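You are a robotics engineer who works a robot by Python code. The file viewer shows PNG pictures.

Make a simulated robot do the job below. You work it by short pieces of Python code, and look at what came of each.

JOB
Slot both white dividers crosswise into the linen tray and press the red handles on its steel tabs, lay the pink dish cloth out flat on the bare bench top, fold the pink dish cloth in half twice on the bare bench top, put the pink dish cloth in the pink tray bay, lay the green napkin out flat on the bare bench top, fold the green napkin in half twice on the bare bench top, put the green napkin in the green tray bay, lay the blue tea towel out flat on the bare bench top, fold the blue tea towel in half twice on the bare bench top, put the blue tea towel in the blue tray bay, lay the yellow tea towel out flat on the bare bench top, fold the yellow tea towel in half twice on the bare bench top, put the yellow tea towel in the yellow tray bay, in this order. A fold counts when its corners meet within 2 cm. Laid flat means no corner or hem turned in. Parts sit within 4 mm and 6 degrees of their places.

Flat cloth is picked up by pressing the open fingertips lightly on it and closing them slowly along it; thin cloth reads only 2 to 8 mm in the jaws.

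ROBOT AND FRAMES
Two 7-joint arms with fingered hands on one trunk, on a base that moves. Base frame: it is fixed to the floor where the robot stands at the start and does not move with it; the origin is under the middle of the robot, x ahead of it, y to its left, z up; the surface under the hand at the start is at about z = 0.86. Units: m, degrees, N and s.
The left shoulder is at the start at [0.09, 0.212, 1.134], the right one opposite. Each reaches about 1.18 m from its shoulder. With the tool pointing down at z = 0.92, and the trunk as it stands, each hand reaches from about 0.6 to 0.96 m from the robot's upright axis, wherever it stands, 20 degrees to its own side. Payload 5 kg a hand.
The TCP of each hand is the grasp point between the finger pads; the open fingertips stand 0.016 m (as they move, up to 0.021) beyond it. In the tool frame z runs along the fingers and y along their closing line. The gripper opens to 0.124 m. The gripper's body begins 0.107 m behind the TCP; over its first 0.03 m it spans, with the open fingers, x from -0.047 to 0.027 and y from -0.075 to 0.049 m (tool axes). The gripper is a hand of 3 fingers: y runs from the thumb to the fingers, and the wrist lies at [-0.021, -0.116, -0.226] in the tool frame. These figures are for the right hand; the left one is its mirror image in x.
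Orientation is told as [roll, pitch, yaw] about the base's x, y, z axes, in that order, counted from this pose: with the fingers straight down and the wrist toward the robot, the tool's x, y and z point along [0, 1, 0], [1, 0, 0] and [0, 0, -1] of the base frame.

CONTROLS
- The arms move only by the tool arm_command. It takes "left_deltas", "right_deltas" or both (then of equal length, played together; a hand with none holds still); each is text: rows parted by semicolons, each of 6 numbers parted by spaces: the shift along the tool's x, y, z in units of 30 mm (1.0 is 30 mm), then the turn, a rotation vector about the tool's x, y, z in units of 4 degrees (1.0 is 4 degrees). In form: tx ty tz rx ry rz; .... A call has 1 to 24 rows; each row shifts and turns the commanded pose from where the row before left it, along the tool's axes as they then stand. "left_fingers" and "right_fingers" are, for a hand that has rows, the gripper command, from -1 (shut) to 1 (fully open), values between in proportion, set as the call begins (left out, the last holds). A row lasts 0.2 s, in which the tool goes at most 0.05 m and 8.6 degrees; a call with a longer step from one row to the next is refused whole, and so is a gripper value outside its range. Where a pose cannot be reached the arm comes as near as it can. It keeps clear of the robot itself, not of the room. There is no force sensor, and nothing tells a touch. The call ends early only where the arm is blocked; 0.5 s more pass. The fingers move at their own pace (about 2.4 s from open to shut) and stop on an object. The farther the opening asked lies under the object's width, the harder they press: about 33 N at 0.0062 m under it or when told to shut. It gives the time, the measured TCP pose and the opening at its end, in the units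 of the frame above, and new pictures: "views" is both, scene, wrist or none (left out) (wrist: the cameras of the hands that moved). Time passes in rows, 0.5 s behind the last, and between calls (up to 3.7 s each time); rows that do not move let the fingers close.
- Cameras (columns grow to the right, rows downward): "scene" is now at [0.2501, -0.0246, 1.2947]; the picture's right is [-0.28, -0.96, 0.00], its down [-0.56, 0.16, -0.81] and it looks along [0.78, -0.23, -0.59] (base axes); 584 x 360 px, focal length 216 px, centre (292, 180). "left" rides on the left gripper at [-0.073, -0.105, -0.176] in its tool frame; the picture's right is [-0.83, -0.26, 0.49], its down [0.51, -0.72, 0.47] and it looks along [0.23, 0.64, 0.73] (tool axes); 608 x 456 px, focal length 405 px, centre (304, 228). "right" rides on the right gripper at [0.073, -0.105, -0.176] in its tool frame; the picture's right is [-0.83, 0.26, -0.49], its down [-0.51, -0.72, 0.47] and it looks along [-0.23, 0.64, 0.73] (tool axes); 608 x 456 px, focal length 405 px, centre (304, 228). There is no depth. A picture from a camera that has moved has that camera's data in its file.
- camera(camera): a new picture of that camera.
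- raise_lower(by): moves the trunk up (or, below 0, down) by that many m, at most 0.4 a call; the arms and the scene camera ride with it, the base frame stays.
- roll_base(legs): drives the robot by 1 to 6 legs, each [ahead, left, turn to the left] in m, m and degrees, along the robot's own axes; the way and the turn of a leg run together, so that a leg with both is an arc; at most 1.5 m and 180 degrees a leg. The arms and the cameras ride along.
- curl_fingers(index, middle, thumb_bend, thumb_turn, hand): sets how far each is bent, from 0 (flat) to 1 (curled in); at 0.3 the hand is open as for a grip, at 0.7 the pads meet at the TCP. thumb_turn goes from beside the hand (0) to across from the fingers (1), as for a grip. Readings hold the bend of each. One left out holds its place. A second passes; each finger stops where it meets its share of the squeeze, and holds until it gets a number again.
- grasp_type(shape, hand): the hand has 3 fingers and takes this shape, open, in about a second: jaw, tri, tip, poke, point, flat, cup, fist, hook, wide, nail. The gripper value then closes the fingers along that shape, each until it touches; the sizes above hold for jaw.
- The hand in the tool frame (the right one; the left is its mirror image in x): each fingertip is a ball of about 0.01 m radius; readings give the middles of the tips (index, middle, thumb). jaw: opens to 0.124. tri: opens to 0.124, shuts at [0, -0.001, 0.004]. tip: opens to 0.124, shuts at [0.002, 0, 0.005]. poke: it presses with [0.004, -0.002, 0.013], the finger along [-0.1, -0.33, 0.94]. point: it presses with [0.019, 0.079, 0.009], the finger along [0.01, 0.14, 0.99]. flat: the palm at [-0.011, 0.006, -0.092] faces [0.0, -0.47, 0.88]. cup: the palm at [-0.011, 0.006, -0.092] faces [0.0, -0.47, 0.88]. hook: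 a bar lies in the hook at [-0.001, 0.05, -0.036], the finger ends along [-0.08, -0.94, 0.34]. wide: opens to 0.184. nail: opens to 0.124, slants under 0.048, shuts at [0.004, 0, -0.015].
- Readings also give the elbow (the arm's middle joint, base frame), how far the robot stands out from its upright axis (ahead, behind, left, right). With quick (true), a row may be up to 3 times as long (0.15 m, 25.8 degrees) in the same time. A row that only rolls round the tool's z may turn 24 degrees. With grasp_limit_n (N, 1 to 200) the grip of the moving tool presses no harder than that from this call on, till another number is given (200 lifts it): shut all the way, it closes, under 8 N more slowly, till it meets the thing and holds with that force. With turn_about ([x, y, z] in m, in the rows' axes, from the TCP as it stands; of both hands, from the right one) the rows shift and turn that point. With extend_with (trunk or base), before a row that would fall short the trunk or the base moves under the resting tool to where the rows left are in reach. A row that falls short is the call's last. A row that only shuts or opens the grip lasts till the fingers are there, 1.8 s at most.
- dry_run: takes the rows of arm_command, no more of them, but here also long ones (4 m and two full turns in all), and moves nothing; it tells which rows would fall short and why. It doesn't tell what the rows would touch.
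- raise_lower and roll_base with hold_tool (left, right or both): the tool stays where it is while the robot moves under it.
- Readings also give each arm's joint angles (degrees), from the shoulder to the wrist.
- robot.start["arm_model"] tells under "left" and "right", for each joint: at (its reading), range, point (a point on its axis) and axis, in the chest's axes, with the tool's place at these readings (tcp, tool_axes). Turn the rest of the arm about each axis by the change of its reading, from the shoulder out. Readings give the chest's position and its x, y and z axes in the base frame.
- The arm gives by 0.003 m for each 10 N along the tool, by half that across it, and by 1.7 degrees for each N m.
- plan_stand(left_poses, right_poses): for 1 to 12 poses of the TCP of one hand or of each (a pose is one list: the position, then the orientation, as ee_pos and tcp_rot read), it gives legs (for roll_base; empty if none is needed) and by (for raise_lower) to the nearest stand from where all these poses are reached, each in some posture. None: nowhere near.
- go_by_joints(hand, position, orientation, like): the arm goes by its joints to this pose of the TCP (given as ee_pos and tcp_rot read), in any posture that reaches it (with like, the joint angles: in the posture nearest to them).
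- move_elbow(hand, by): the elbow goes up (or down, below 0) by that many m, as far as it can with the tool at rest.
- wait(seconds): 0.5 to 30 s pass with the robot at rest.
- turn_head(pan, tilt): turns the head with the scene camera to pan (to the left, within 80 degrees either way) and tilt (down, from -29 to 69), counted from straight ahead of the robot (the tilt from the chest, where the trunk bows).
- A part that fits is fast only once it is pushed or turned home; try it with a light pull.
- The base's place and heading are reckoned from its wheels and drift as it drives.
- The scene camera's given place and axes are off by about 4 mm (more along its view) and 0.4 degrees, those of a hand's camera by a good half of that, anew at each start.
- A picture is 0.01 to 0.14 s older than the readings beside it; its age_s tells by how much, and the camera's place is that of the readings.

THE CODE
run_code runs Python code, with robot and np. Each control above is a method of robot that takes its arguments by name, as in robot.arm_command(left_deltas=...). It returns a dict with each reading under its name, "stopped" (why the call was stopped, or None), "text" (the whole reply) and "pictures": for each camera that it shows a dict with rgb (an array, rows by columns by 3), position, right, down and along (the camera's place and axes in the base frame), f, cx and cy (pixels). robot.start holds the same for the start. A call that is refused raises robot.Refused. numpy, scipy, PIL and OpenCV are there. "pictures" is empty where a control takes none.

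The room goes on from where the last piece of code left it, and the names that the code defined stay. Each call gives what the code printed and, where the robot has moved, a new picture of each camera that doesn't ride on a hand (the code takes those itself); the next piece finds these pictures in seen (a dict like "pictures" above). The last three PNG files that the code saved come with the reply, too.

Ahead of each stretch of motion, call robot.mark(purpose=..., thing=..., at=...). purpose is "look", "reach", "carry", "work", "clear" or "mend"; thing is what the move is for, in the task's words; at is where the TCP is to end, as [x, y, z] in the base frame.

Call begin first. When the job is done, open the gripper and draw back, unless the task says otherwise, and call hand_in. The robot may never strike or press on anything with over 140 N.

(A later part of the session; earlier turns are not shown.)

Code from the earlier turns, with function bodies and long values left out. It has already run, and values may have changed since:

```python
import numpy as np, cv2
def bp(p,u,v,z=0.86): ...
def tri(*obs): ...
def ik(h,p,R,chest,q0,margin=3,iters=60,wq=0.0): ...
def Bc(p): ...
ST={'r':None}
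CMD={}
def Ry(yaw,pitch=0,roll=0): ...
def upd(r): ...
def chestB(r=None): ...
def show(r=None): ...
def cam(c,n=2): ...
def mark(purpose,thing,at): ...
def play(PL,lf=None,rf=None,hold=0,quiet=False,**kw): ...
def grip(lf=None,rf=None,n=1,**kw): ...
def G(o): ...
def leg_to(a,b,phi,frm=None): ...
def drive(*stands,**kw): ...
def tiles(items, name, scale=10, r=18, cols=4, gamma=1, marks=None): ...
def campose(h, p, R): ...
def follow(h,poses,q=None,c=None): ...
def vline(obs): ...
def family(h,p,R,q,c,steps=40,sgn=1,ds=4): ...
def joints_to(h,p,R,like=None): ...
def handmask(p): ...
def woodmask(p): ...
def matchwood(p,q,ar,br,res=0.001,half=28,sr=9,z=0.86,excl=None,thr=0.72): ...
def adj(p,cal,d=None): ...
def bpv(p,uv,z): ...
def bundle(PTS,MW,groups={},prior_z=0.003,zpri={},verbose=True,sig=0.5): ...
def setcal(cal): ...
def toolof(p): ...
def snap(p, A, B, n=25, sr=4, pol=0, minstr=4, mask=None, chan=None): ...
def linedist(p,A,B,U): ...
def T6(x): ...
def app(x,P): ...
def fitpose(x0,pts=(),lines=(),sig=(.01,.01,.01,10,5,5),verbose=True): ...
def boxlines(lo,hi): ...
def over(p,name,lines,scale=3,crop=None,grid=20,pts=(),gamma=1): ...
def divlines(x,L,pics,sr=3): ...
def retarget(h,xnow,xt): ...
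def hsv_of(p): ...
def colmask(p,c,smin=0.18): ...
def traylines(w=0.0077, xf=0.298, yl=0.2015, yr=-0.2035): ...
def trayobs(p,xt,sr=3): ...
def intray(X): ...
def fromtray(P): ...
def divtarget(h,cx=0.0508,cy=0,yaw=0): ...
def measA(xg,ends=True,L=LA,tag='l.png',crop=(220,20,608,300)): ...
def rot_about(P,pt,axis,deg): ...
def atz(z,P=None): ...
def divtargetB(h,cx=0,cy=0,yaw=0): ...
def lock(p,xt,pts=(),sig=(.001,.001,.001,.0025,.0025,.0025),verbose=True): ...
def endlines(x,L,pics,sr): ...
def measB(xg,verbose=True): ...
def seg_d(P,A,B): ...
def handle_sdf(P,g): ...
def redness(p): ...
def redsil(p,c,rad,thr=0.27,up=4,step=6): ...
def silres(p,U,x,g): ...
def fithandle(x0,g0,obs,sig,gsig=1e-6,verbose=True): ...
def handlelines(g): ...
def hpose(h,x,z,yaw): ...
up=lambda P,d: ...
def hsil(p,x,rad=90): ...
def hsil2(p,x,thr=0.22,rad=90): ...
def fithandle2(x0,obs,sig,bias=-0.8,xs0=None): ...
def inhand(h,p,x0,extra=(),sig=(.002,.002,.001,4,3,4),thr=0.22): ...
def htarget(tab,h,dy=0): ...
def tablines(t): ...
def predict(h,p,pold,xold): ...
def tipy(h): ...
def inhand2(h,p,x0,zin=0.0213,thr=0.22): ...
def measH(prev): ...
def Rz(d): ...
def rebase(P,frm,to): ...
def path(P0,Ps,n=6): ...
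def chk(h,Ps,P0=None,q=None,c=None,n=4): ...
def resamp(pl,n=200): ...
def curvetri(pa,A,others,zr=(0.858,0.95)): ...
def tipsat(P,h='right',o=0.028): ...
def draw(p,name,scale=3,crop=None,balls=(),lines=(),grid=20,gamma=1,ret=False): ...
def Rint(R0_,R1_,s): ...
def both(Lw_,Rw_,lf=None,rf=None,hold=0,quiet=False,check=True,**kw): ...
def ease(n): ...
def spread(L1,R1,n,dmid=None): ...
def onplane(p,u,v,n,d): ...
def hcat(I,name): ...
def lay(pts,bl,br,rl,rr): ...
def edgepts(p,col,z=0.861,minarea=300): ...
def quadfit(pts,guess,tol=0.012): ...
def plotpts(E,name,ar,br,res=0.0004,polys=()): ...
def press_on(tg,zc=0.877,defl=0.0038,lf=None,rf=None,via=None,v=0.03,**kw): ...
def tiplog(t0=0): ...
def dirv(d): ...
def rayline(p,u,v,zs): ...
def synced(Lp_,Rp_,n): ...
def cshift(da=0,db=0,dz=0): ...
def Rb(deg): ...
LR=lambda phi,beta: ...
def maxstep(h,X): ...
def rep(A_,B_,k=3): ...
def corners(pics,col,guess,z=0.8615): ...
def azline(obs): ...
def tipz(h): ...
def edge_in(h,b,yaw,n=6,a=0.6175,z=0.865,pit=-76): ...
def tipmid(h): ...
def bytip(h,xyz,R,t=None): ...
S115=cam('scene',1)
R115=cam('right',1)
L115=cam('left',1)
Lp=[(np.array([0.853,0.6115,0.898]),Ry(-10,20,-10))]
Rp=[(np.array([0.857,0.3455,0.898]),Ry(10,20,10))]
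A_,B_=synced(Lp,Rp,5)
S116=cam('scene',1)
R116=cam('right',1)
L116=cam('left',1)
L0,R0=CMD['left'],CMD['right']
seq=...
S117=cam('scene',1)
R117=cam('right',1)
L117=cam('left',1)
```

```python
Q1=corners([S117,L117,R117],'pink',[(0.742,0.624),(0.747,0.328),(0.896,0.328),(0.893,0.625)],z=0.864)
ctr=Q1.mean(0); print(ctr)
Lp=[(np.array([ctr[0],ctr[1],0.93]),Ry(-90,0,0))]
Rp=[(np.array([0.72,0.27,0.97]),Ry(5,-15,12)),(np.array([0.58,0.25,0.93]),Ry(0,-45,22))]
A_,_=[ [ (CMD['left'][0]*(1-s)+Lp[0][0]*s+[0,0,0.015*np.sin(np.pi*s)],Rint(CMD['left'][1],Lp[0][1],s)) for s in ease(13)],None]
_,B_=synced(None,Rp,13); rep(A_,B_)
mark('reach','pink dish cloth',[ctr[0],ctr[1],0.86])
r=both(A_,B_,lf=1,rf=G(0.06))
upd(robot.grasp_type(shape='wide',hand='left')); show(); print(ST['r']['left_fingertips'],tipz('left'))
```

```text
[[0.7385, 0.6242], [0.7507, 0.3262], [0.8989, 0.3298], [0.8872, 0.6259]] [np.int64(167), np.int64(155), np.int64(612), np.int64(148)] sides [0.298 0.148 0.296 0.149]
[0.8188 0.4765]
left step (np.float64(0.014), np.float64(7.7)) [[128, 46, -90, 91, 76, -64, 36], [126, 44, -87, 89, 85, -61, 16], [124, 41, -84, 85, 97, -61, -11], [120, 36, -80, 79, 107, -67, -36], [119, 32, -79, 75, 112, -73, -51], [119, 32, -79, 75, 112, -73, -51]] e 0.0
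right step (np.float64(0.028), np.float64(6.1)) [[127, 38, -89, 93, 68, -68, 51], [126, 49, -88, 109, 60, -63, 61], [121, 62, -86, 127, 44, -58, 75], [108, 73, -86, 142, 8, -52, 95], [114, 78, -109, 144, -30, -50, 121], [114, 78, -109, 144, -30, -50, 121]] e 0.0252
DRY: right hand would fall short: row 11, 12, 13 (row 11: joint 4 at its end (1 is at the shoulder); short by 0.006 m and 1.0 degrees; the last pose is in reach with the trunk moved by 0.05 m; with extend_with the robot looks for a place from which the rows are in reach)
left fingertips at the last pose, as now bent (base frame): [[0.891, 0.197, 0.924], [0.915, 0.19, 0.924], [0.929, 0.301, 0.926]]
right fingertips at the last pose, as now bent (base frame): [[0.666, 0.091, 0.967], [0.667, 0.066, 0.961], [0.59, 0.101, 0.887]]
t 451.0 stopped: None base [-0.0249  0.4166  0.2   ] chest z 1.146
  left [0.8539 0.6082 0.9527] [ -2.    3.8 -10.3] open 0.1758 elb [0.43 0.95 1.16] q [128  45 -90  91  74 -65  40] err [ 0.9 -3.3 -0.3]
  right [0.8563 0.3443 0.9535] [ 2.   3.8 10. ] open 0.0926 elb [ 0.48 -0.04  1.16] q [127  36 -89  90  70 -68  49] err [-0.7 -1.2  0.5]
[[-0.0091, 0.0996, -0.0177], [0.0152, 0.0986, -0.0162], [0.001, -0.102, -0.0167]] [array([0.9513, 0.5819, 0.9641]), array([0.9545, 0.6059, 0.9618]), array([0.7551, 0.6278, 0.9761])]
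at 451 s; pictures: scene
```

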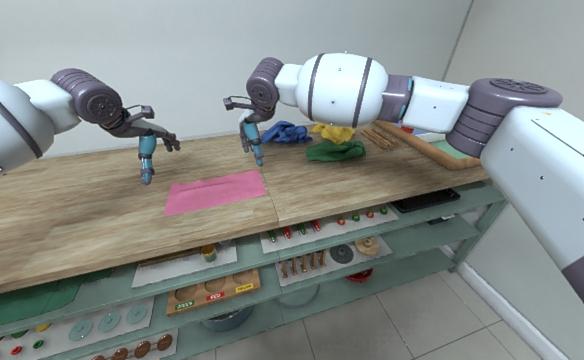

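```python
qL0=np.array([92,74,-92,136,-34,-50,104.]); qR0=np.array([99,54,-99,137,-27,-70,96.])
for bc in (0.42,0.476):
  for (a,z,pit) in ((0.60,0.835,-55),(0.64,0.835,-55),(0.635,0.885,-50)):
    for h,q0,s in (('left',qL0,1),('right',qR0,-1)):
        q,e=ik(h,np.array([a,bc+s*0.052,z]),Ry(0,pit,-s*22),chestB(),q0,margin=0.5); print(bc,h,a,z,pit,np.round(q),round(e,3))
for P in [(0.63,0.20,0.90,-50),(0.64,0.22,0.92,-45),(0.66,0.20,0.95,-35)]:
    q,e=ik('right',np.array(P[:3]),Ry(0,P[3],22),chestB(),qR0,margin=0.5); print(P,np.round(q),round(e,3))
```

```text
0.42 left 0.6 0.835 -55 [ 84.  56. -93. 136. -50. -67. 113.] 0.0
0.42 right 0.6 0.835 -55 [ 89.  55. -99. 136. -49. -70. 115.] 0.0
0.42 left 0.64 0.835 -55 [ 86.  54. -91. 131. -47. -64. 114.] 0.0
0.42 right 0.64 0.835 -55 [ 91.  54. -97. 131. -47. -66. 116.] 0.0
0.42 left 0.635 0.885 -50 [ 91.  56. -89. 137. -32. -65. 108.] 0.0
0.42 right 0.635 0.885 -50 [ 96.  56. -94. 137. -33. -67. 111.] 0.0
0.476 left 0.6 0.835 -55 [ 83.  64. -92. 136. -53. -62. 119.] 0.0
0.476 right 0.6 0.835 -55 [ 89.  47. -99. 134. -47. -75. 110.] 0.0
0.476 left 0.64 0.835 -55 [ 85.  62. -91. 132. -50. -59. 120.] 0.0
0.476 right 0.64 0.835 -55 [ 91.  46. -97. 130. -44. -71. 112.] 0.0
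0.476 left 0.635 0.885 -50 [ 91.  64. -89. 138. -35. -58. 113.] 0.0
0.476 right 0.635 0.885 -50 [ 96.  47. -94. 136. -31. -73. 107.] 0.0
(0.63, 0.2, 0.9, -50) [ 98.  80. -94. 137. -41. -46. 126.] 0.0
(0.64, 0.22, 0.92, -45) [103.  78. -93. 139. -25. -46. 117.] 0.0
(0.66, 0.2, 0.95, -35) [113.  79. -92. 137.   4. -40. 101.] 0.0
at 451 s; pictures: none, as the robot has not moved
```

```python
Rl=Ry(-90+2.3,0,0)
T1=np.array([ctr[0]-0.006,ctr[1],0.868])
P0=CMD['left']
A_=[(P0[0]*(1-s)+T1*s+[0,0,0.04*np.sin(np.pi*s**1.5)],Rint(P0[1],Rl,min(1,s*1.08))) for s in ease(14)]
Rp=[(np.array([0.74,0.26,0.97]),Ry(5,-15,12)),(np.array([0.635,0.21,0.92]),Ry(0,-45,22))]
_,B_=synced(None,Rp,14); rep(A_,B_)
r=both(A_,B_,rf=G(0.06))
print(tipz('left'))
S118=cam('scene',1); L118=cam('left',1)
hcat([draw(S118,None,scale=5,crop=(130,120,300,260),grid=10,ret=True),draw(L118,None,scale=1.5,ret=True,gamma=0.8)],'a.png')
```

```text
left step (np.float64(0.018), np.float64(7.5)) [[128, 46, -90, 91, 76, -64, 36], [126, 45, -88, 90, 84, -60, 17], [123, 42, -84, 86, 96, -60, -9], [119, 38, -81, 81, 106, -65, -35], [116, 34, -80, 77, 110, -68, -50], [115, 34, -81, 77, 109, -67, -50]] e 0.0001
right step (np.float64(0.023), np.float64(5.8)) [[127, 37, -89, 92, 69, -68, 51], [126, 47, -88, 105, 62, -64, 59], [123, 59, -86, 120, 51, -58, 69], [112, 71, -85, 133, 21, -48, 87], [97, 78, -83, 138, -16, -43, 109], [93, 79, -83, 139, -25, -44, 115]] e 0.0
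t 454.5 stopped: None base [-0.0249  0.4166  0.2   ] chest z 1.1445
  left [0.8136 0.4756 0.8647] [ -0.   -0.1 -87.7] open 0.1829 elb [0.48 0.86 1.08] q [115  33 -80  77 109 -68 -50] err [ 0.8 -0.9 -3.3]
  right [0.635  0.2103 0.9204] [ 21.7 -45.1   0.3] open 0.0592 elb [ 0.17 -0.25  1.08] q [ 92  80 -82 139 -24 -44 115] err [0.  0.3 0.4]
[array([0.8083, 0.3743, 0.8844]), array([0.8339, 0.3762, 0.8829]), array([0.8091, 0.5796, 0.8842])]
at 455 s; pictures: scene, a.png
```

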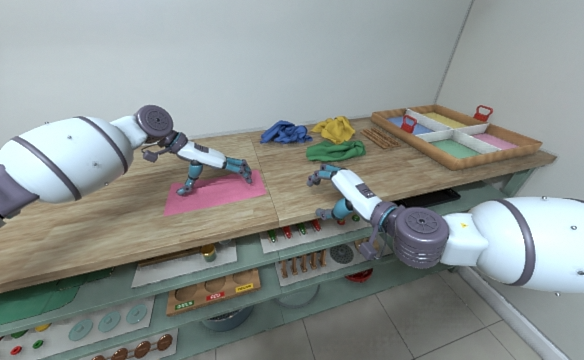

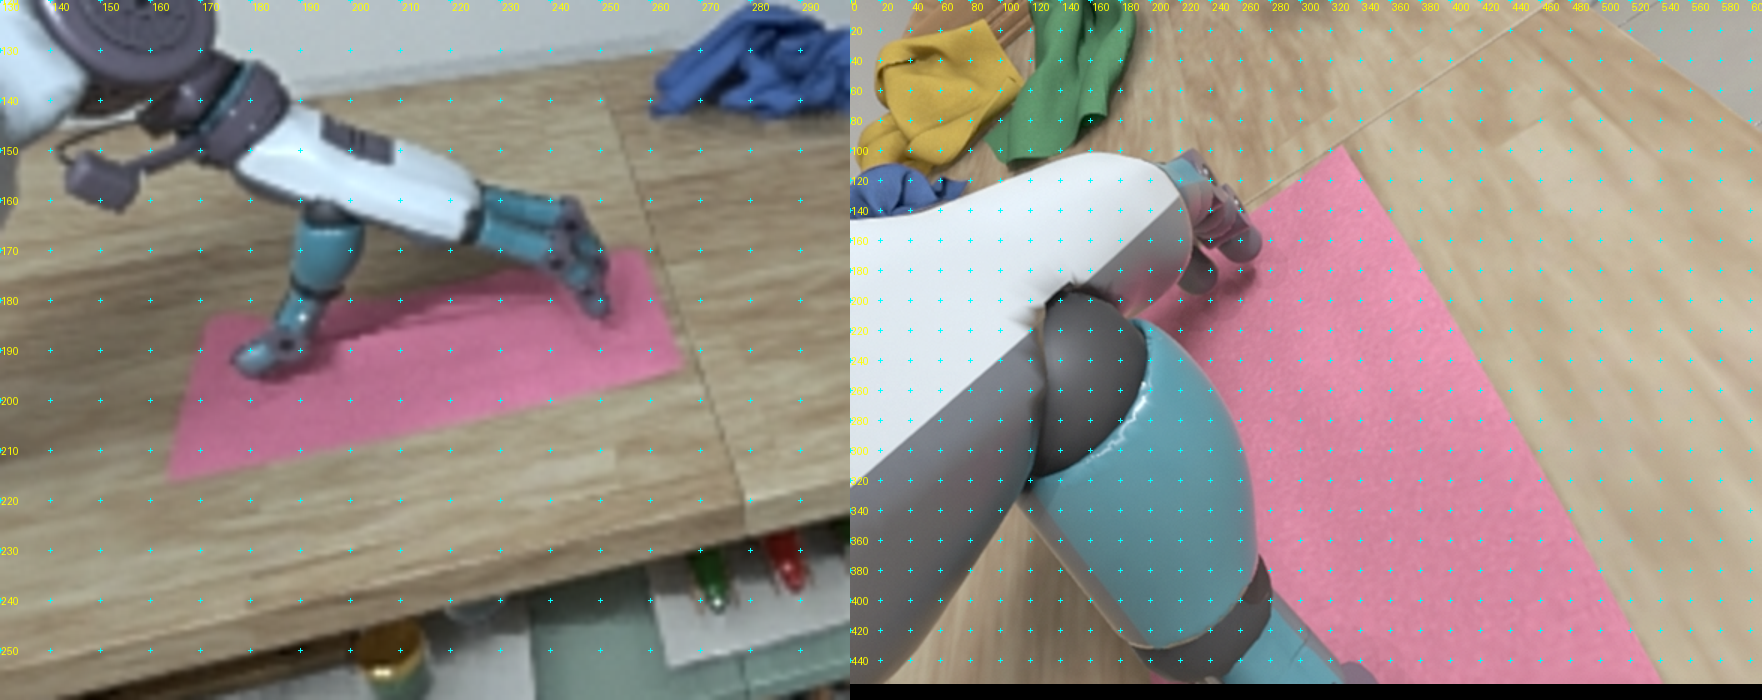

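```python
mark('work','pink dish cloth',[0.78,0.465,0.851])
P0=CMD['left']; zp=0.8505
A_=[(np.r_[P0[0][:2],0.858],P0[1]),(np.r_[P0[0][:2],zp],P0[1])]
for s in ease(16):
    A_.append((np.array([P0[0][0]+(0.785-P0[0][0])*s**3,P0[0][1]-0.010*s,zp]),Ry(-87.7*(1-s),0,0)))
rep(A_,None)
r=both(A_,None)
print(tipz('left'))
S119=cam('scene',1); L119=cam('left',1); R119=cam('right',1)
draw(S119,'a.png',scale=7,crop=(130,120,300,270),grid=10)
hcat([draw(L119,None,scale=1.4,ret=True,gamma=0.8),draw(R119,None,scale=1.4,ret=True,gamma=0.8)],'b.png')
```

```text
left step (np.float64(0.01), np.float64(6.8)) [[114, 34, -80, 77, 109, -67, -50], [114, 35, -81, 80, 105, -62, -42], [116, 38, -85, 87, 95, -54, -19], [119, 39, -90, 94, 78, -51, 14], [120, 39, -92, 100, 61, -58, 45], [120, 37, -92, 103, 53, -69, 66], [120, 36, -92, 104, 51, -74, 75]] e 0.0
t 458.7 stopped: None base [-0.0249  0.4166  0.2   ] chest z 1.1443
  left [0.7869 0.4642 0.8514] [-0.2 -0.1 -0.3] open 0.1833 elb [0.47 0.89 1.1 ] q [120  36 -92 104  50 -74  74] err [ 1.9 -2.3  0.9]
  right [0.635  0.2104 0.9203] [ 21.5 -44.9   0.4] open 0.0592 elb [ 0.17 -0.25  1.08] q [ 92  80 -82 139 -24 -43 115] err [-0.   0.4  0.3]
[array([0.8878, 0.4543, 0.8711]), array([0.8888, 0.4802, 0.87  ]), array([0.6827, 0.4644, 0.8709])]
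at 459 s; pictures: scene, a.png, b.png
```

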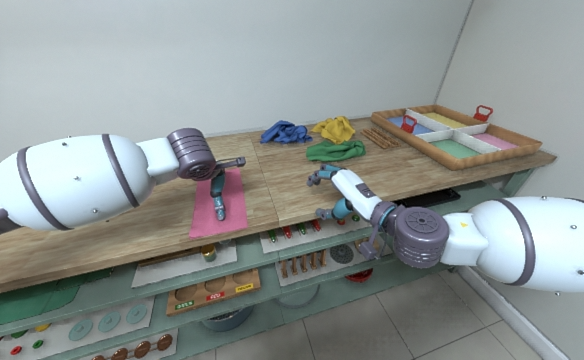

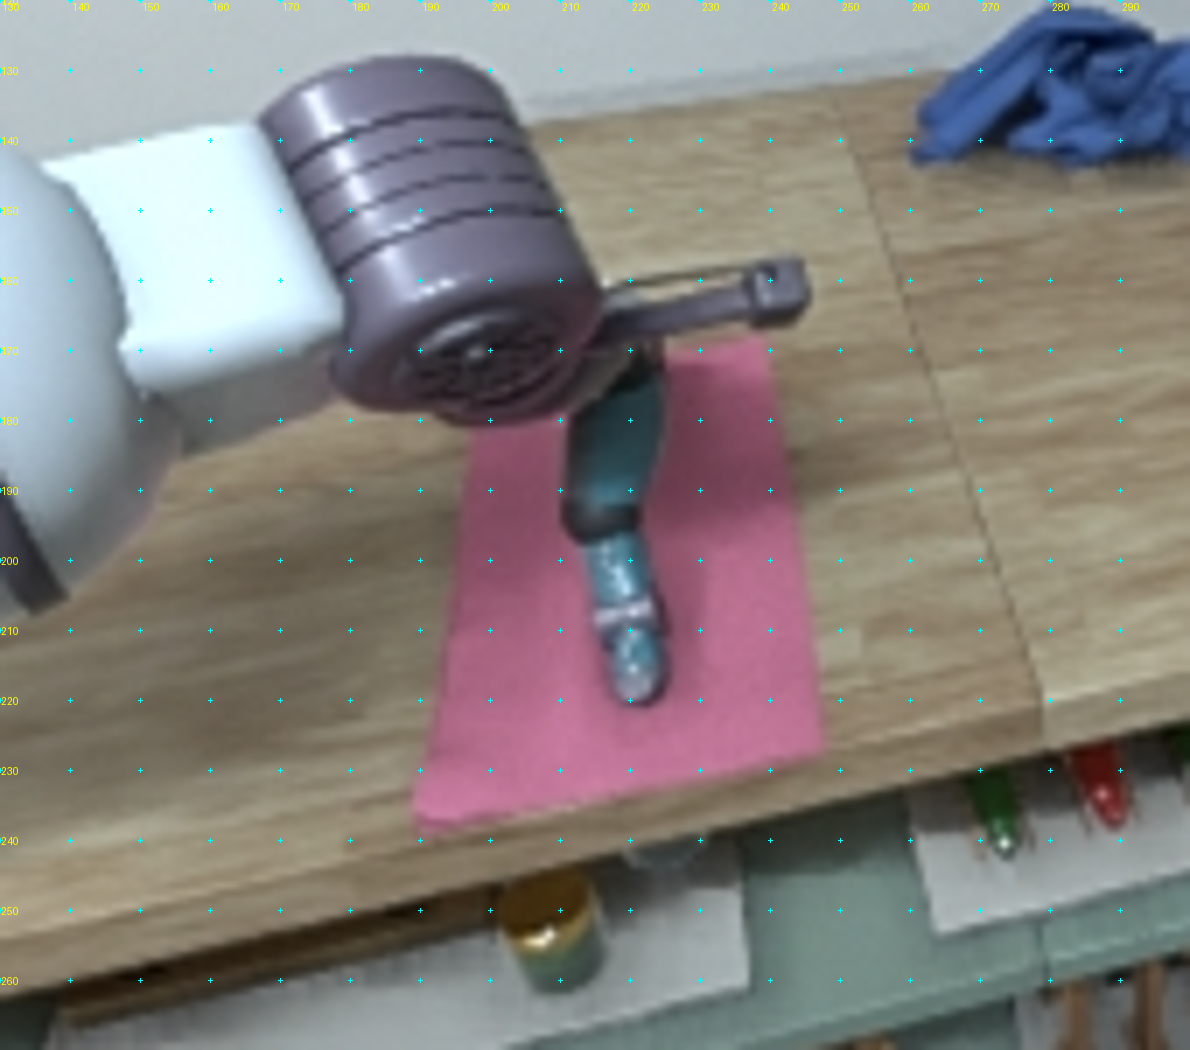

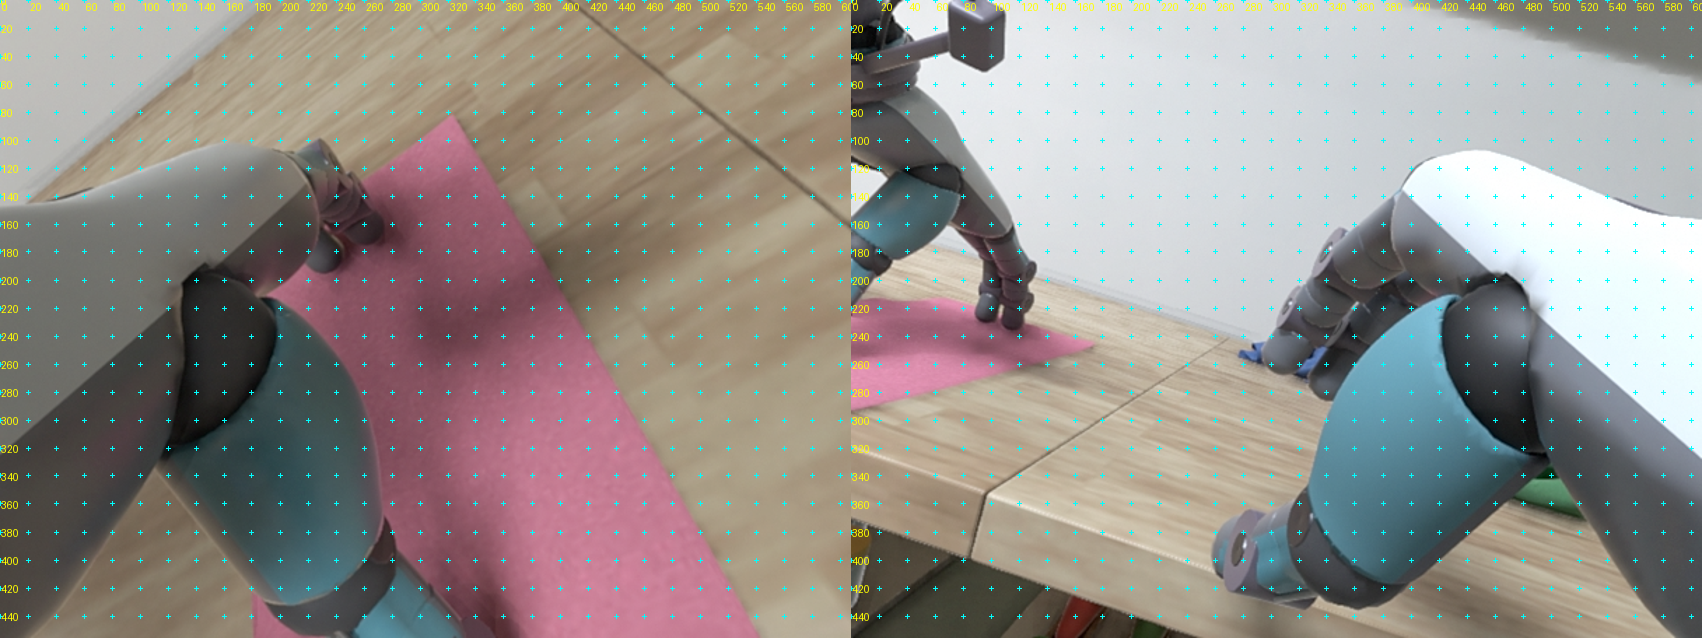

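```python
Q2=corners([S119,L119,R119],'pink',[(0.637,0.548),(0.638,0.398),(0.935,0.398),(0.935,0.548)],z=0.863)
print(np.round(bp(S119,189,238.5,0.863),4),np.round(bp(S119,247.7,227,0.863),4),np.round(bp(L119,323,80,0.863),4))
draw(S119,'a.png',scale=14,crop=(180,210,260,250),grid=5)
```

```text
[[0.6353, 0.5483], [0.6282, 0.3959], [0.929, 0.3963], [0.9328, 0.5347]] [np.int64(55), np.int64(497), np.int64(68), np.int64(116)] sides [0.153 0.301 0.138 0.298]
[0.638  0.5472 0.863 ] [0.6329 0.4018 0.863 ] [0.9342 0.3961 0.863 ]
at 459 s; pictures: a.png
```

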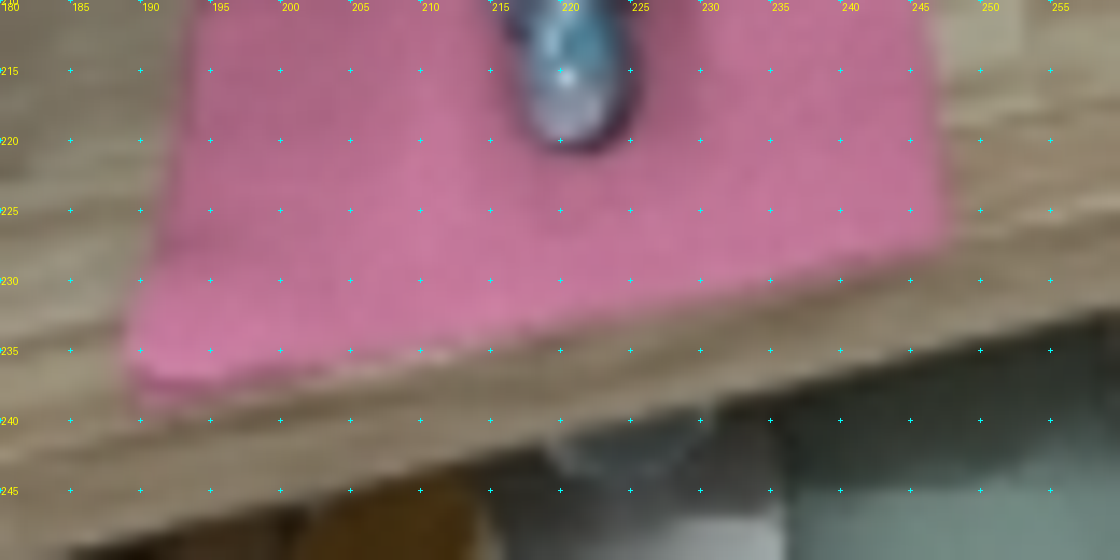

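```python
GW=lambda o:float(np.clip(2*o/0.184-1,-1,1))
mark('work','pink dish cloth',[0.7625,0.468,0.851])
P0=CMD['left']
A_=[(P0[0]+np.array([-0.0225*s,0.002*s,0]),Ry(1.3*s,0,0)) for s in (0.3,0.75,1.0,1.0)]
A_+=[(A_[-1][0]+[0,0,dz_],A_[-1][1]) for dz_ in (0.008,0.025,0.05)]
r=both(A_,None,quiet=True)
mark('reach','pink dish cloth',[0.60,0.527,0.83])
Lp=[(np.array([0.70,0.52,0.955]),Ry(0,-18,-10)),(np.array([0.615,0.54,0.92]),Ry(0,-42,-20)),(np.array([0.60,0.528,0.845]),Ry(0,-55,-22))]
Rp=[(np.array([0.615,0.28,0.92]),Ry(0,-47,22)),(np.array([0.60,0.37,0.895]),Ry(0,-51,22)),(np.array([0.60,0.418,0.845]),Ry(0,-55,22))]
A_,_=synced(Lp,None,13); _,B_=synced(None,Rp,13); rep(A_,B_)
for i,(P,Q_) in enumerate(zip(A_,B_)):
    o=max(0.055,0.184-0.07*0.2*i); T=tipsat(P,'left',o); U=tipsat(Q_,'right',0.055); print(round(o,3),np.round(T[2],3),np.round(T[1],3),'|',np.round(U[2],3),np.round(U[1],3))
S120=cam('scene',1); draw(S120,'a.png',scale=10,crop=(170,160,280,260),grid=10)
```

```text
left step (np.float64(0.028), np.float64(7.1)) [[123, 40, -89, 111, 52, -79, 77], [122, 50, -87, 124, 42, -74, 83], [112, 63, -88, 140, 13, -66, 95], [91, 67, -87, 143, -28, -61, 109], [83, 64, -90, 137, -51, -62, 117], [83, 64, -90, 137, -51, -62, 117]] e 0.0057
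right step (np.float64(0.023), np.float64(1.1)) [[92, 79, -82, 140, -24, -45, 114], [91, 72, -83, 143, -25, -54, 110], [90, 62, -86, 144, -30, -64, 107], [86, 53, -89, 140, -39, -70, 105], [83, 48, -91, 136, -46, -71, 106], [83, 48, -91, 136, -46, -71, 106]] e 0.0022
0.184 [0.653 0.474 0.903] [0.858 0.493 0.909] | [0.607 0.222 0.891] [0.666 0.208 0.94 ]
0.17 [0.652 0.484 0.91 ] [0.842 0.502 0.926] | [0.603 0.236 0.891] [0.661 0.221 0.94 ]
0.156 [0.648 0.496 0.919] [0.823 0.513 0.943] | [0.598 0.252 0.891] [0.656 0.238 0.941]
0.142 [0.642 0.508 0.926] [0.801 0.524 0.959] | [0.593 0.272 0.891] [0.651 0.258 0.941]
0.128 [0.631 0.519 0.929] [0.774 0.534 0.97 ] | [0.588 0.293 0.889] [0.645 0.279 0.94 ]
0.114 [0.616 0.529 0.924] [0.742 0.543 0.975] | [0.584 0.315 0.885] [0.64  0.301 0.937]
0.1 [0.6   0.535 0.914] [0.707 0.549 0.97 ] | [0.581 0.338 0.88 ] [0.636 0.323 0.932]
0.086 [0.587 0.539 0.899] [0.676 0.553 0.958] | [0.579 0.358 0.871] [0.633 0.344 0.925]
0.072 [0.58  0.539 0.881] [0.653 0.553 0.939] | [0.578 0.376 0.86 ] [0.631 0.362 0.914]
0.058 [0.579 0.537 0.864] [0.638 0.551 0.917] | [0.578 0.391 0.846] [0.63  0.377 0.902]
0.055 [0.578 0.533 0.844] [0.633 0.547 0.898] | [0.579 0.403 0.833] [0.63  0.389 0.889]
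0.055 [0.579 0.53  0.826] [0.631 0.544 0.882] | [0.58  0.412 0.821] [0.63  0.398 0.878]
0.055 [0.58  0.527 0.812] [0.63  0.541 0.87 ] | [0.58  0.419 0.812] [0.63  0.405 0.87 ]
at 461 s; pictures: scene, a.png
```

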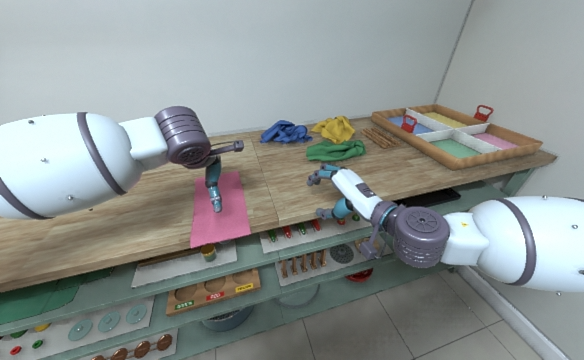

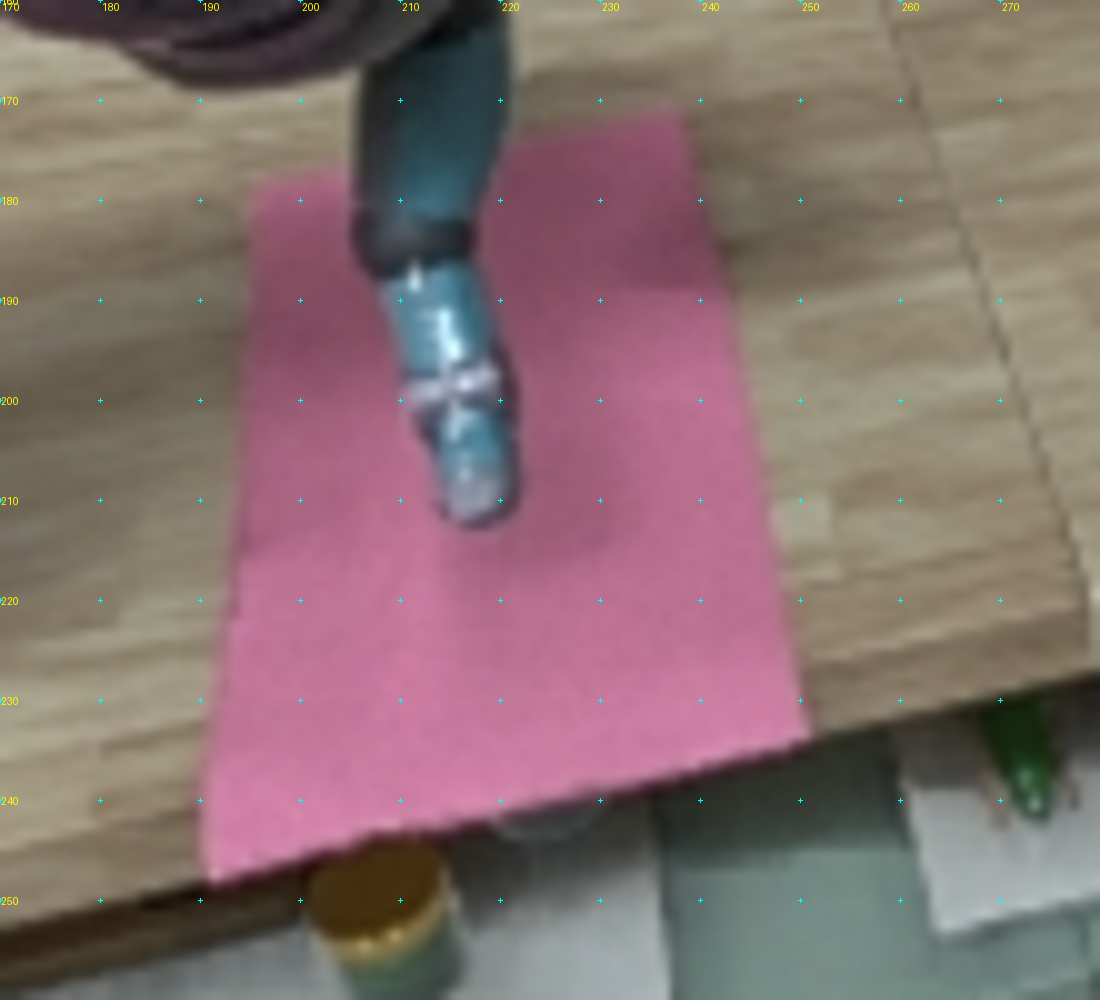

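```python
def bythumb(xyz,R,o=0.06): return (np.array(xyz,float)-R@np.array([0,-0.011-o/2,0.003]),R)
RLs=Ry(0,-58,-22); RRs=Ry(0,-58,22)
Lp=[(np.array([0.70,0.52,0.95]),Ry(0,-20,-10)),(np.array([0.625,0.54,0.915]),Ry(0,-45,-20)),bythumb([0.588,0.527,0.822],RLs)]
Rp=[(np.array([0.625,0.28,0.915]),Ry(0,-50,22)),(np.array([0.612,0.37,0.895]),Ry(0,-55,22)),bythumb([0.588,0.417,0.822],RRs)]
A_,_=synced(Lp,None,13); _,B_=synced(None,Rp,13); rep(A_,B_)
for i,(P,Q_) in enumerate(zip(A_,B_)):
    o=max(0.06,0.184-0.06*0.2*i); T=tipsat(P,'left',o); U=tipsat(Q_,'right',0.06); print(round(o,3),np.round(T[2],3),np.round(T[1],3),'|',np.round(U[2],3),np.round(U[1],3))
r=both(A_,B_,lf=GW(0.06))
for h in ('left','right'): print(h,tipz(h),ST['r'][h+'_bend'])
S121=cam('scene',1); R121=cam('right',1); L121=cam('left',1)
draw(S121,'a.png',scale=7,crop=(140,160,310,300),grid=10)
hcat([draw(L121,None,scale=1.4,ret=True,gamma=0.7),draw(R121,None,scale=1.4,ret=True,gamma=0.7)],'b.png')
```

```text
left step (np.float64(0.025), np.float64(7.3)) [[123, 39, -89, 111, 51, -79, 77], [122, 49, -88, 124, 41, -74, 83], [113, 61, -88, 139, 13, -66, 94], [96, 66, -92, 142, -30, -61, 111], [87, 64, -94, 137, -53, -63, 119], [87, 64, -94, 137, -53, -63, 119]] e 0.0001
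right step (np.float64(0.022), np.float64(1.3)) [[92, 78, -82, 140, -25, -45, 115], [90, 72, -83, 141, -30, -53, 112], [88, 62, -85, 141, -35, -62, 108], [84, 54, -87, 139, -43, -68, 106], [82, 49, -89, 135, -49, -70, 106], [82, 49, -89, 135, -49, -70, 106]] e 0.0
0.184 [0.654 0.473 0.902] [0.858 0.493 0.908] | [0.607 0.221 0.888] [0.669 0.207 0.941]
0.172 [0.652 0.483 0.907] [0.844 0.501 0.923] | [0.606 0.235 0.887] [0.667 0.221 0.94 ]
0.16 [0.648 0.494 0.914] [0.827 0.51  0.939] | [0.604 0.251 0.885] [0.664 0.237 0.94 ]
0.148 [0.642 0.505 0.919] [0.807 0.52  0.955] | [0.602 0.27  0.883] [0.661 0.256 0.939]
0.136 [0.633 0.516 0.921] [0.784 0.531 0.966] | [0.6   0.29  0.881] [0.657 0.276 0.938]
0.124 [0.622 0.526 0.917] [0.756 0.54  0.972] | [0.597 0.311 0.878] [0.654 0.297 0.937]
0.112 [0.609 0.533 0.907] [0.726 0.547 0.971] | [0.595 0.333 0.874] [0.65  0.318 0.934]
0.1 [0.597 0.538 0.893] [0.697 0.552 0.962] | [0.592 0.353 0.868] [0.647 0.339 0.929]
0.088 [0.59  0.539 0.878] [0.673 0.553 0.948] | [0.591 0.371 0.86 ] [0.644 0.357 0.922]
0.076 [0.587 0.537 0.862] [0.657 0.552 0.93 ] | [0.59  0.386 0.85 ] [0.642 0.372 0.913]
0.064 [0.588 0.534 0.848] [0.646 0.548 0.911] | [0.589 0.399 0.839] [0.64  0.385 0.903]
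0.06 [0.588 0.53  0.834] [0.64  0.544 0.897] | [0.588 0.409 0.829] [0.639 0.395 0.894]
0.06 [0.588 0.527 0.822] [0.638 0.541 0.887] | [0.588 0.417 0.822] [0.638 0.403 0.887]
t 463.7 stopped: None base [-0.0248  0.4166  0.2   ] chest z 1.1442
  left [0.6068 0.5285 0.857 ] [-21.8 -58.1  -0.3] open 0.0609 elb [0.26 1.05 0.99] q [ 87  64 -94 136 -54 -63 120] err [-0.6  0.3 -1.2]
  right [0.6094 0.416  0.8602] [ 22.2 -58.   -0.4] open 0.0592 elb [ 0.33 -0.13  0.91] q [ 83  48 -90 135 -49 -71 107] err [2.  0.1 2. ]
left [array([0.6274, 0.5195, 0.8884]), array([0.6363, 0.5419, 0.884 ]), array([0.5874, 0.5271, 0.82  ])] [0.52, 0.51, 0.5, 1.0]
right [array([0.6312, 0.4251, 0.8918]), array([0.6393, 0.4028, 0.8886]), array([0.5908, 0.4172, 0.8235])] [0.51, 0.5, 0.51, 1.0]
at 464 s; pictures: scene, a.png, b.png
```

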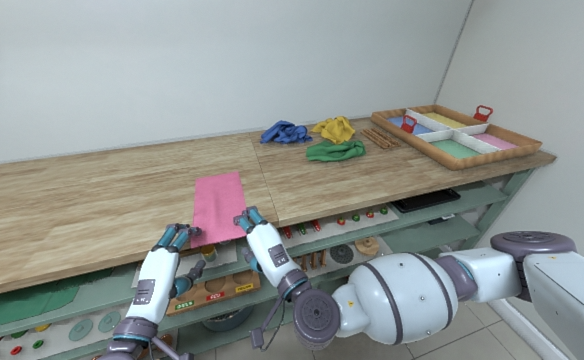

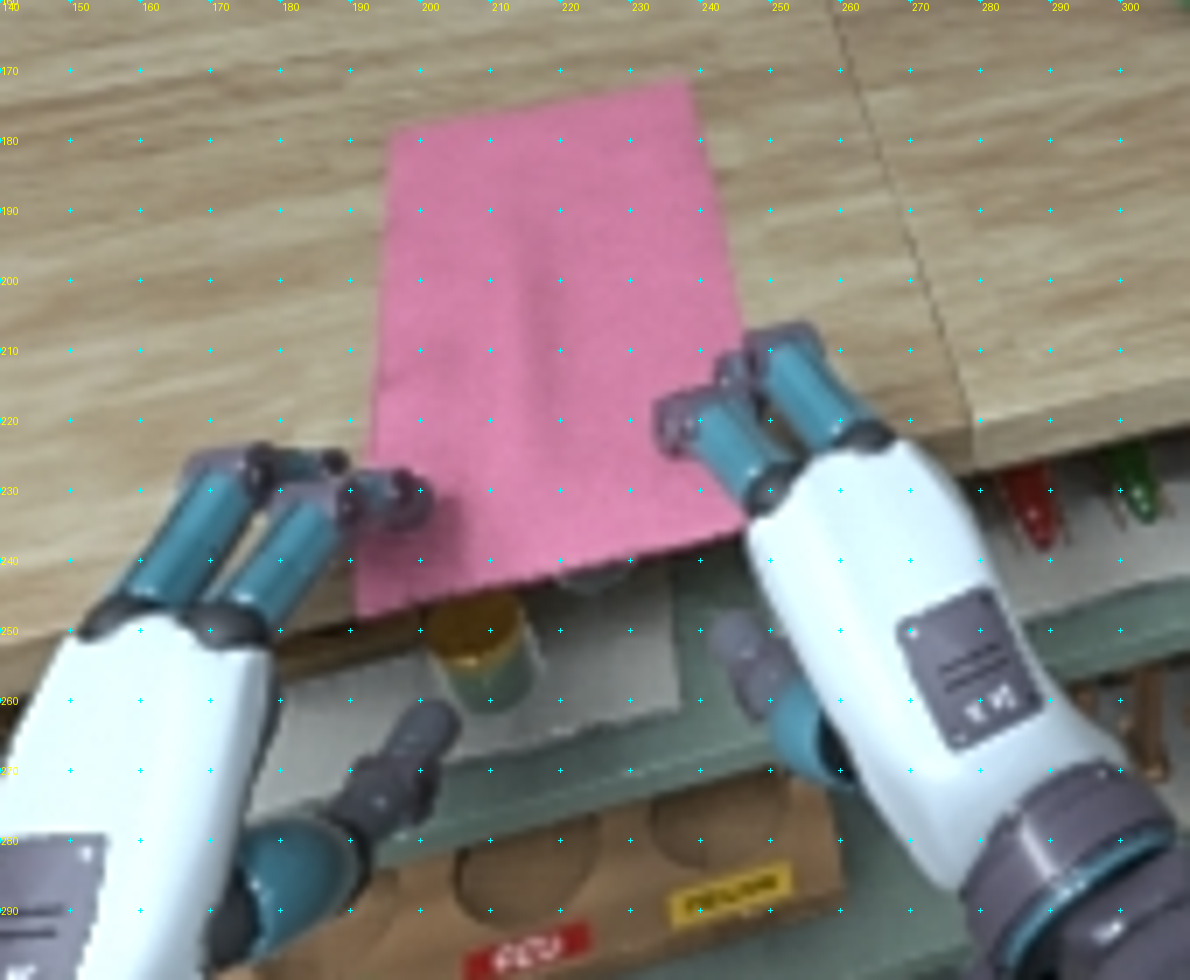

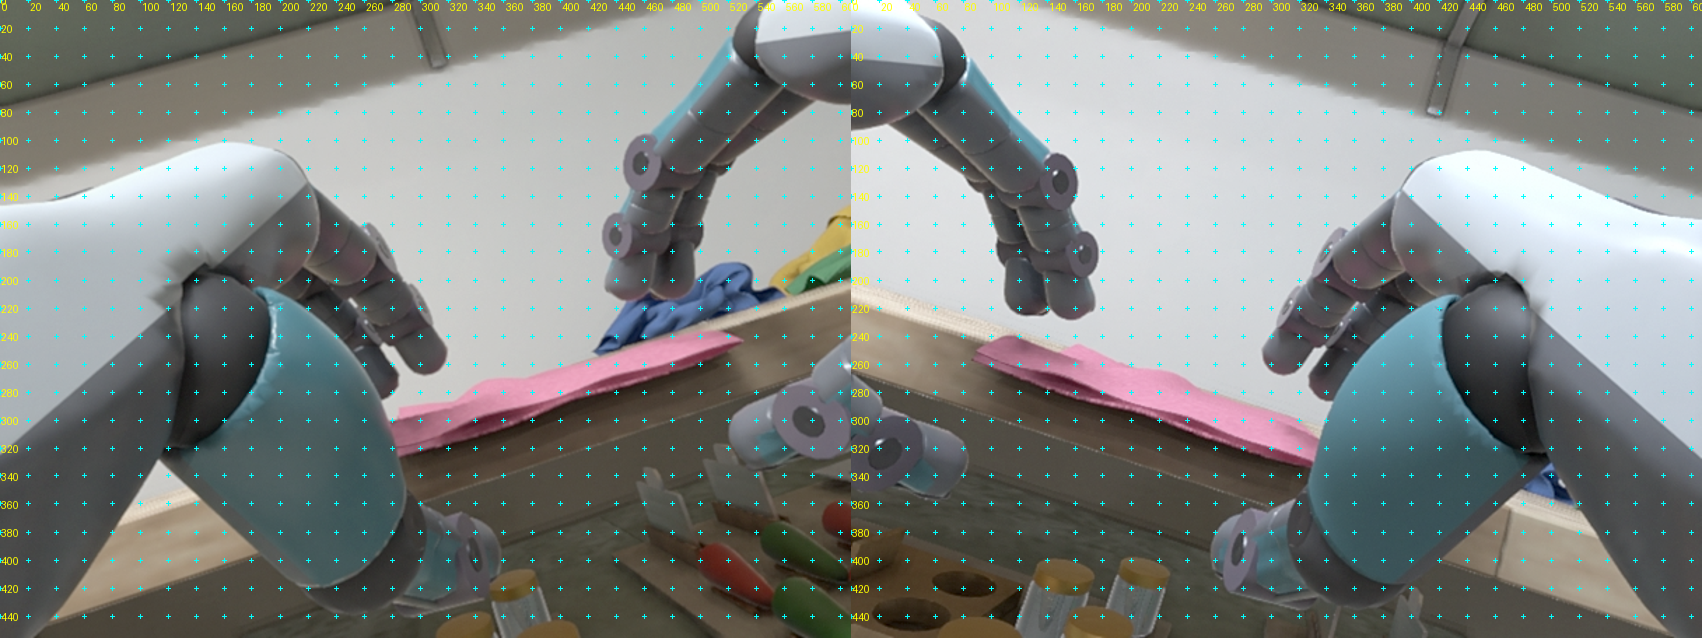

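```python
print('near-left',tri((S121,191,248.3),(R121,88,254)))
print('near-right',tri((S120,251,233.5),(L121,531,243)))
curvetri(L121,[(287,324),(340,308),(400,286),(460,266),(520,246)],[(S120,[(191,248.3),(205,244.5),(220,241.5),(235,237.5),(251,233.5)])],zr=(0.83,0.88))
print(np.round(bp(S121,195,178.5,0.864),4),np.round(bp(S121,238.5,171,0.864),4),np.round(bp(S121,192.5,222,0.864),4),np.round(bp(S121,246,205,0.864),4))
```

```text
near-left (array([0.6149, 0.5426, 0.8533]), [array([ 0.3, -0.2]), array([-1.7, -0.2])])
near-right (array([0.6145, 0.3964, 0.8555]), [array([-0., -0.]), array([0.2, 0.1])])
(287, 324) [0.613 0.539 0.854] 0.7
(340, 308) [0.612 0.509 0.854] 1.7
(400, 286) [0.61  0.476 0.855] 1.7
(460, 266) [0.615 0.439 0.855] 1.3
(520, 246) [0.612 0.404 0.856] 1.2
[0.907  0.5489 0.864 ] [0.9097 0.4002 0.864 ] [0.6939 0.5425 0.864 ] [0.7193 0.3958 0.864 ]
at 464 s; pictures: none, as the robot has not moved
```

```python
mark('reach','pink dish cloth',[0.64,0.4155,0.899])
seq=[(0.598,0.821),(0.613,0.822),(0.620,0.828),(0.621,0.842),(0.621,0.856),(0.621,0.863)]
A_=[bythumb([a,0.5235,z+0.001],RLs) for a,z in seq]; B_=[bythumb([a-0.0015,0.4155,z-0.001],RRs) for a,z in seq]
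r=both(A_,B_)
for h in ('left','right'): print(h,tipz(h),ST['r'][h+'_bend'])
R122=cam('right',1); L122=cam('left',1)
hcat([draw(L122,None,scale=2.6,crop=(240,180,580,440),ret=True,gamma=0.7),draw(R122,None,scale=2.6,crop=(30,180,370,440),ret=True,gamma=0.7)],'b.png')
```

```text
t 465.4 stopped: None base [-0.0249  0.4166  0.2   ] chest z 1.1441
  left [0.6417 0.5222 0.9009] [-21.7 -57.9  -0.5] open 0.0603 elb [0.28 1.04 1.  ] q [ 92  63 -91 136 -45 -60 116] err [ 1.3 -2.4  0.7]
  right [0.6406 0.4133 0.8987] [ 22.1 -57.9  -0.4] open 0.0592 elb [ 0.35 -0.13  0.93] q [ 87  49 -87 135 -42 -69 105] err [ 1.7 -1.1  0.5]
left [array([0.6636, 0.5122, 0.9343]), array([0.6719, 0.5343, 0.9295]), array([0.6235, 0.5208, 0.8636])] [0.51, 0.51, 0.5, 1.0]
right [array([0.6624, 0.4223, 0.9303]), array([0.6705, 0.4001, 0.9271]), array([0.6219, 0.4145, 0.862 ])] [0.51, 0.5, 0.51, 1.0]
at 465 s; pictures: scene, b.png
```

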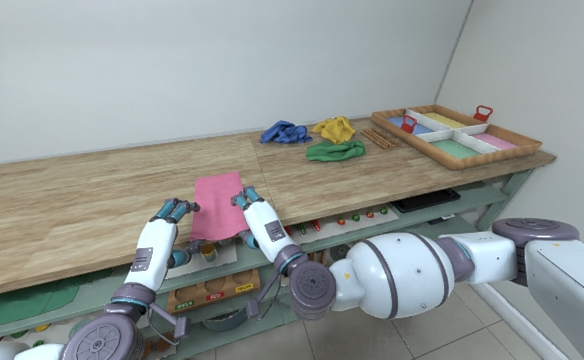

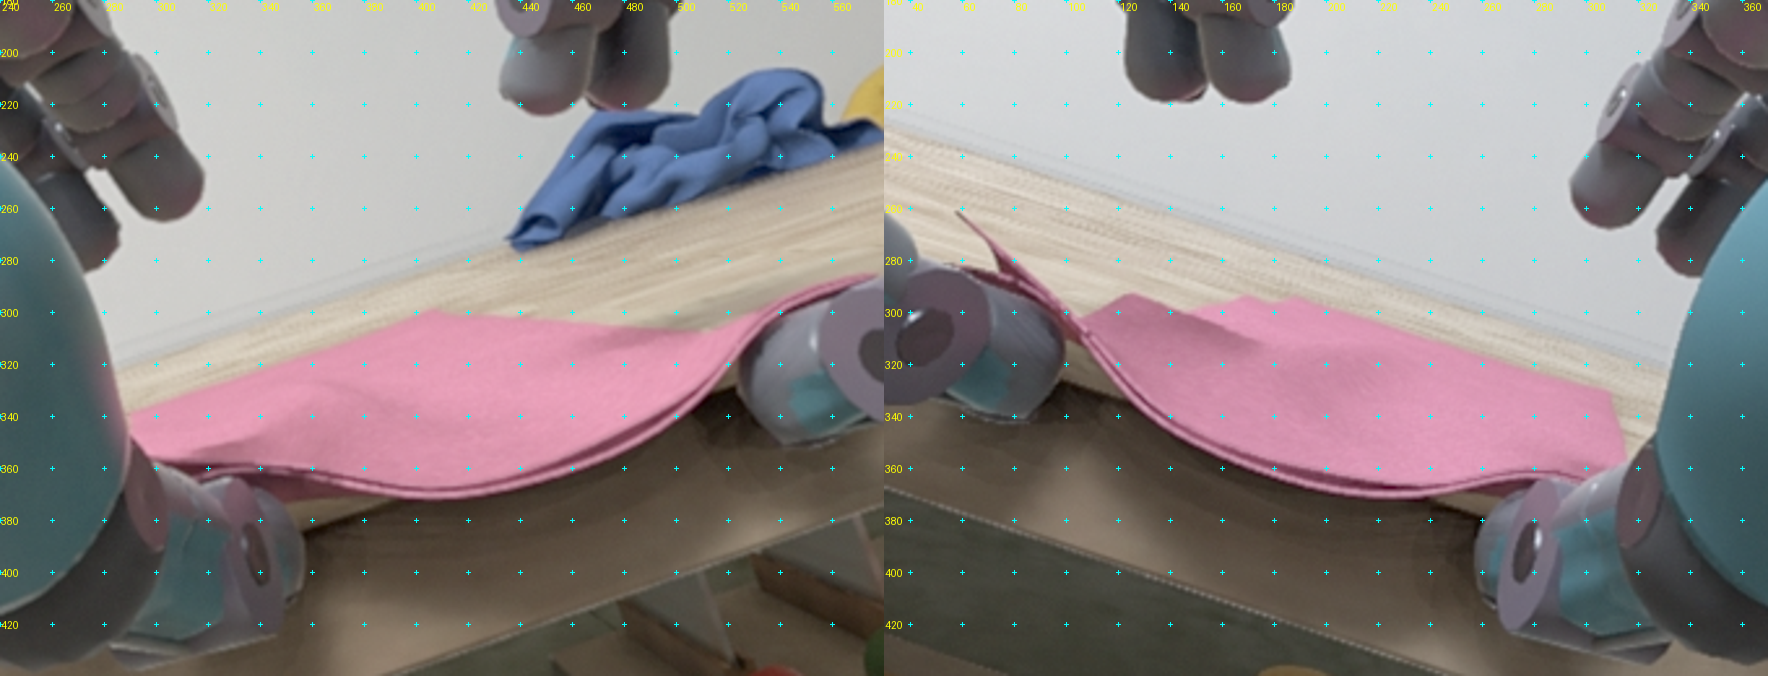

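```python
L0,R0=CMD['left'],CMD['right']
r=both([(L0[0]+[0,0,0.002],L0[1])],[(R0[0]+[0,0.001,0.003],R0[1])],lf=-1,rf=-1,hold=8,grasp_limit_n=12)
for h in ('left','right'): print(h,tipz(h),ST['r'][h+'_bend'])
R123=cam('right',1); L123=cam('left',1); S123=cam('scene',1)
draw(S123,'a.png',scale=7,crop=(140,160,310,300),grid=10)
hcat([draw(L123,None,scale=2.6,crop=(240,180,580,440),ret=True,gamma=0.7),draw(R123,None,scale=2.6,crop=(30,180,370,440),ret=True,gamma=0.7)],'b.png')
```

```text
t 467.7 stopped: None base [-0.0249  0.4166  0.2   ] chest z 1.1441
  left [0.6429 0.5222 0.9011] [-21.8 -58.   -0.4] open 0.0243 elb [0.28 1.04 1.  ] q [ 92  63 -91 136 -45 -60 116] err [ 2.5 -2.4 -1.1]
  right [0.6411 0.4149 0.8994] [ 22.1 -57.9  -0.4] open 0.0131 elb [ 0.34 -0.12  0.93] q [ 88  48 -87 135 -42 -69 105] err [ 2.2 -0.5 -1.8]
left [array([0.6517, 0.5128, 0.9119]), array([0.6566, 0.5348, 0.9021]), array([0.6253, 0.5212, 0.8659])] [0.67, 0.7, 0.57, 1.0]
right [array([0.6457, 0.4254, 0.9022]), array([0.6533, 0.4016, 0.8992]), array([0.6251, 0.4166, 0.8673])] [0.7, 0.71, 0.57, 1.0]
at 469 s; pictures: scene, a.png, b.png
```

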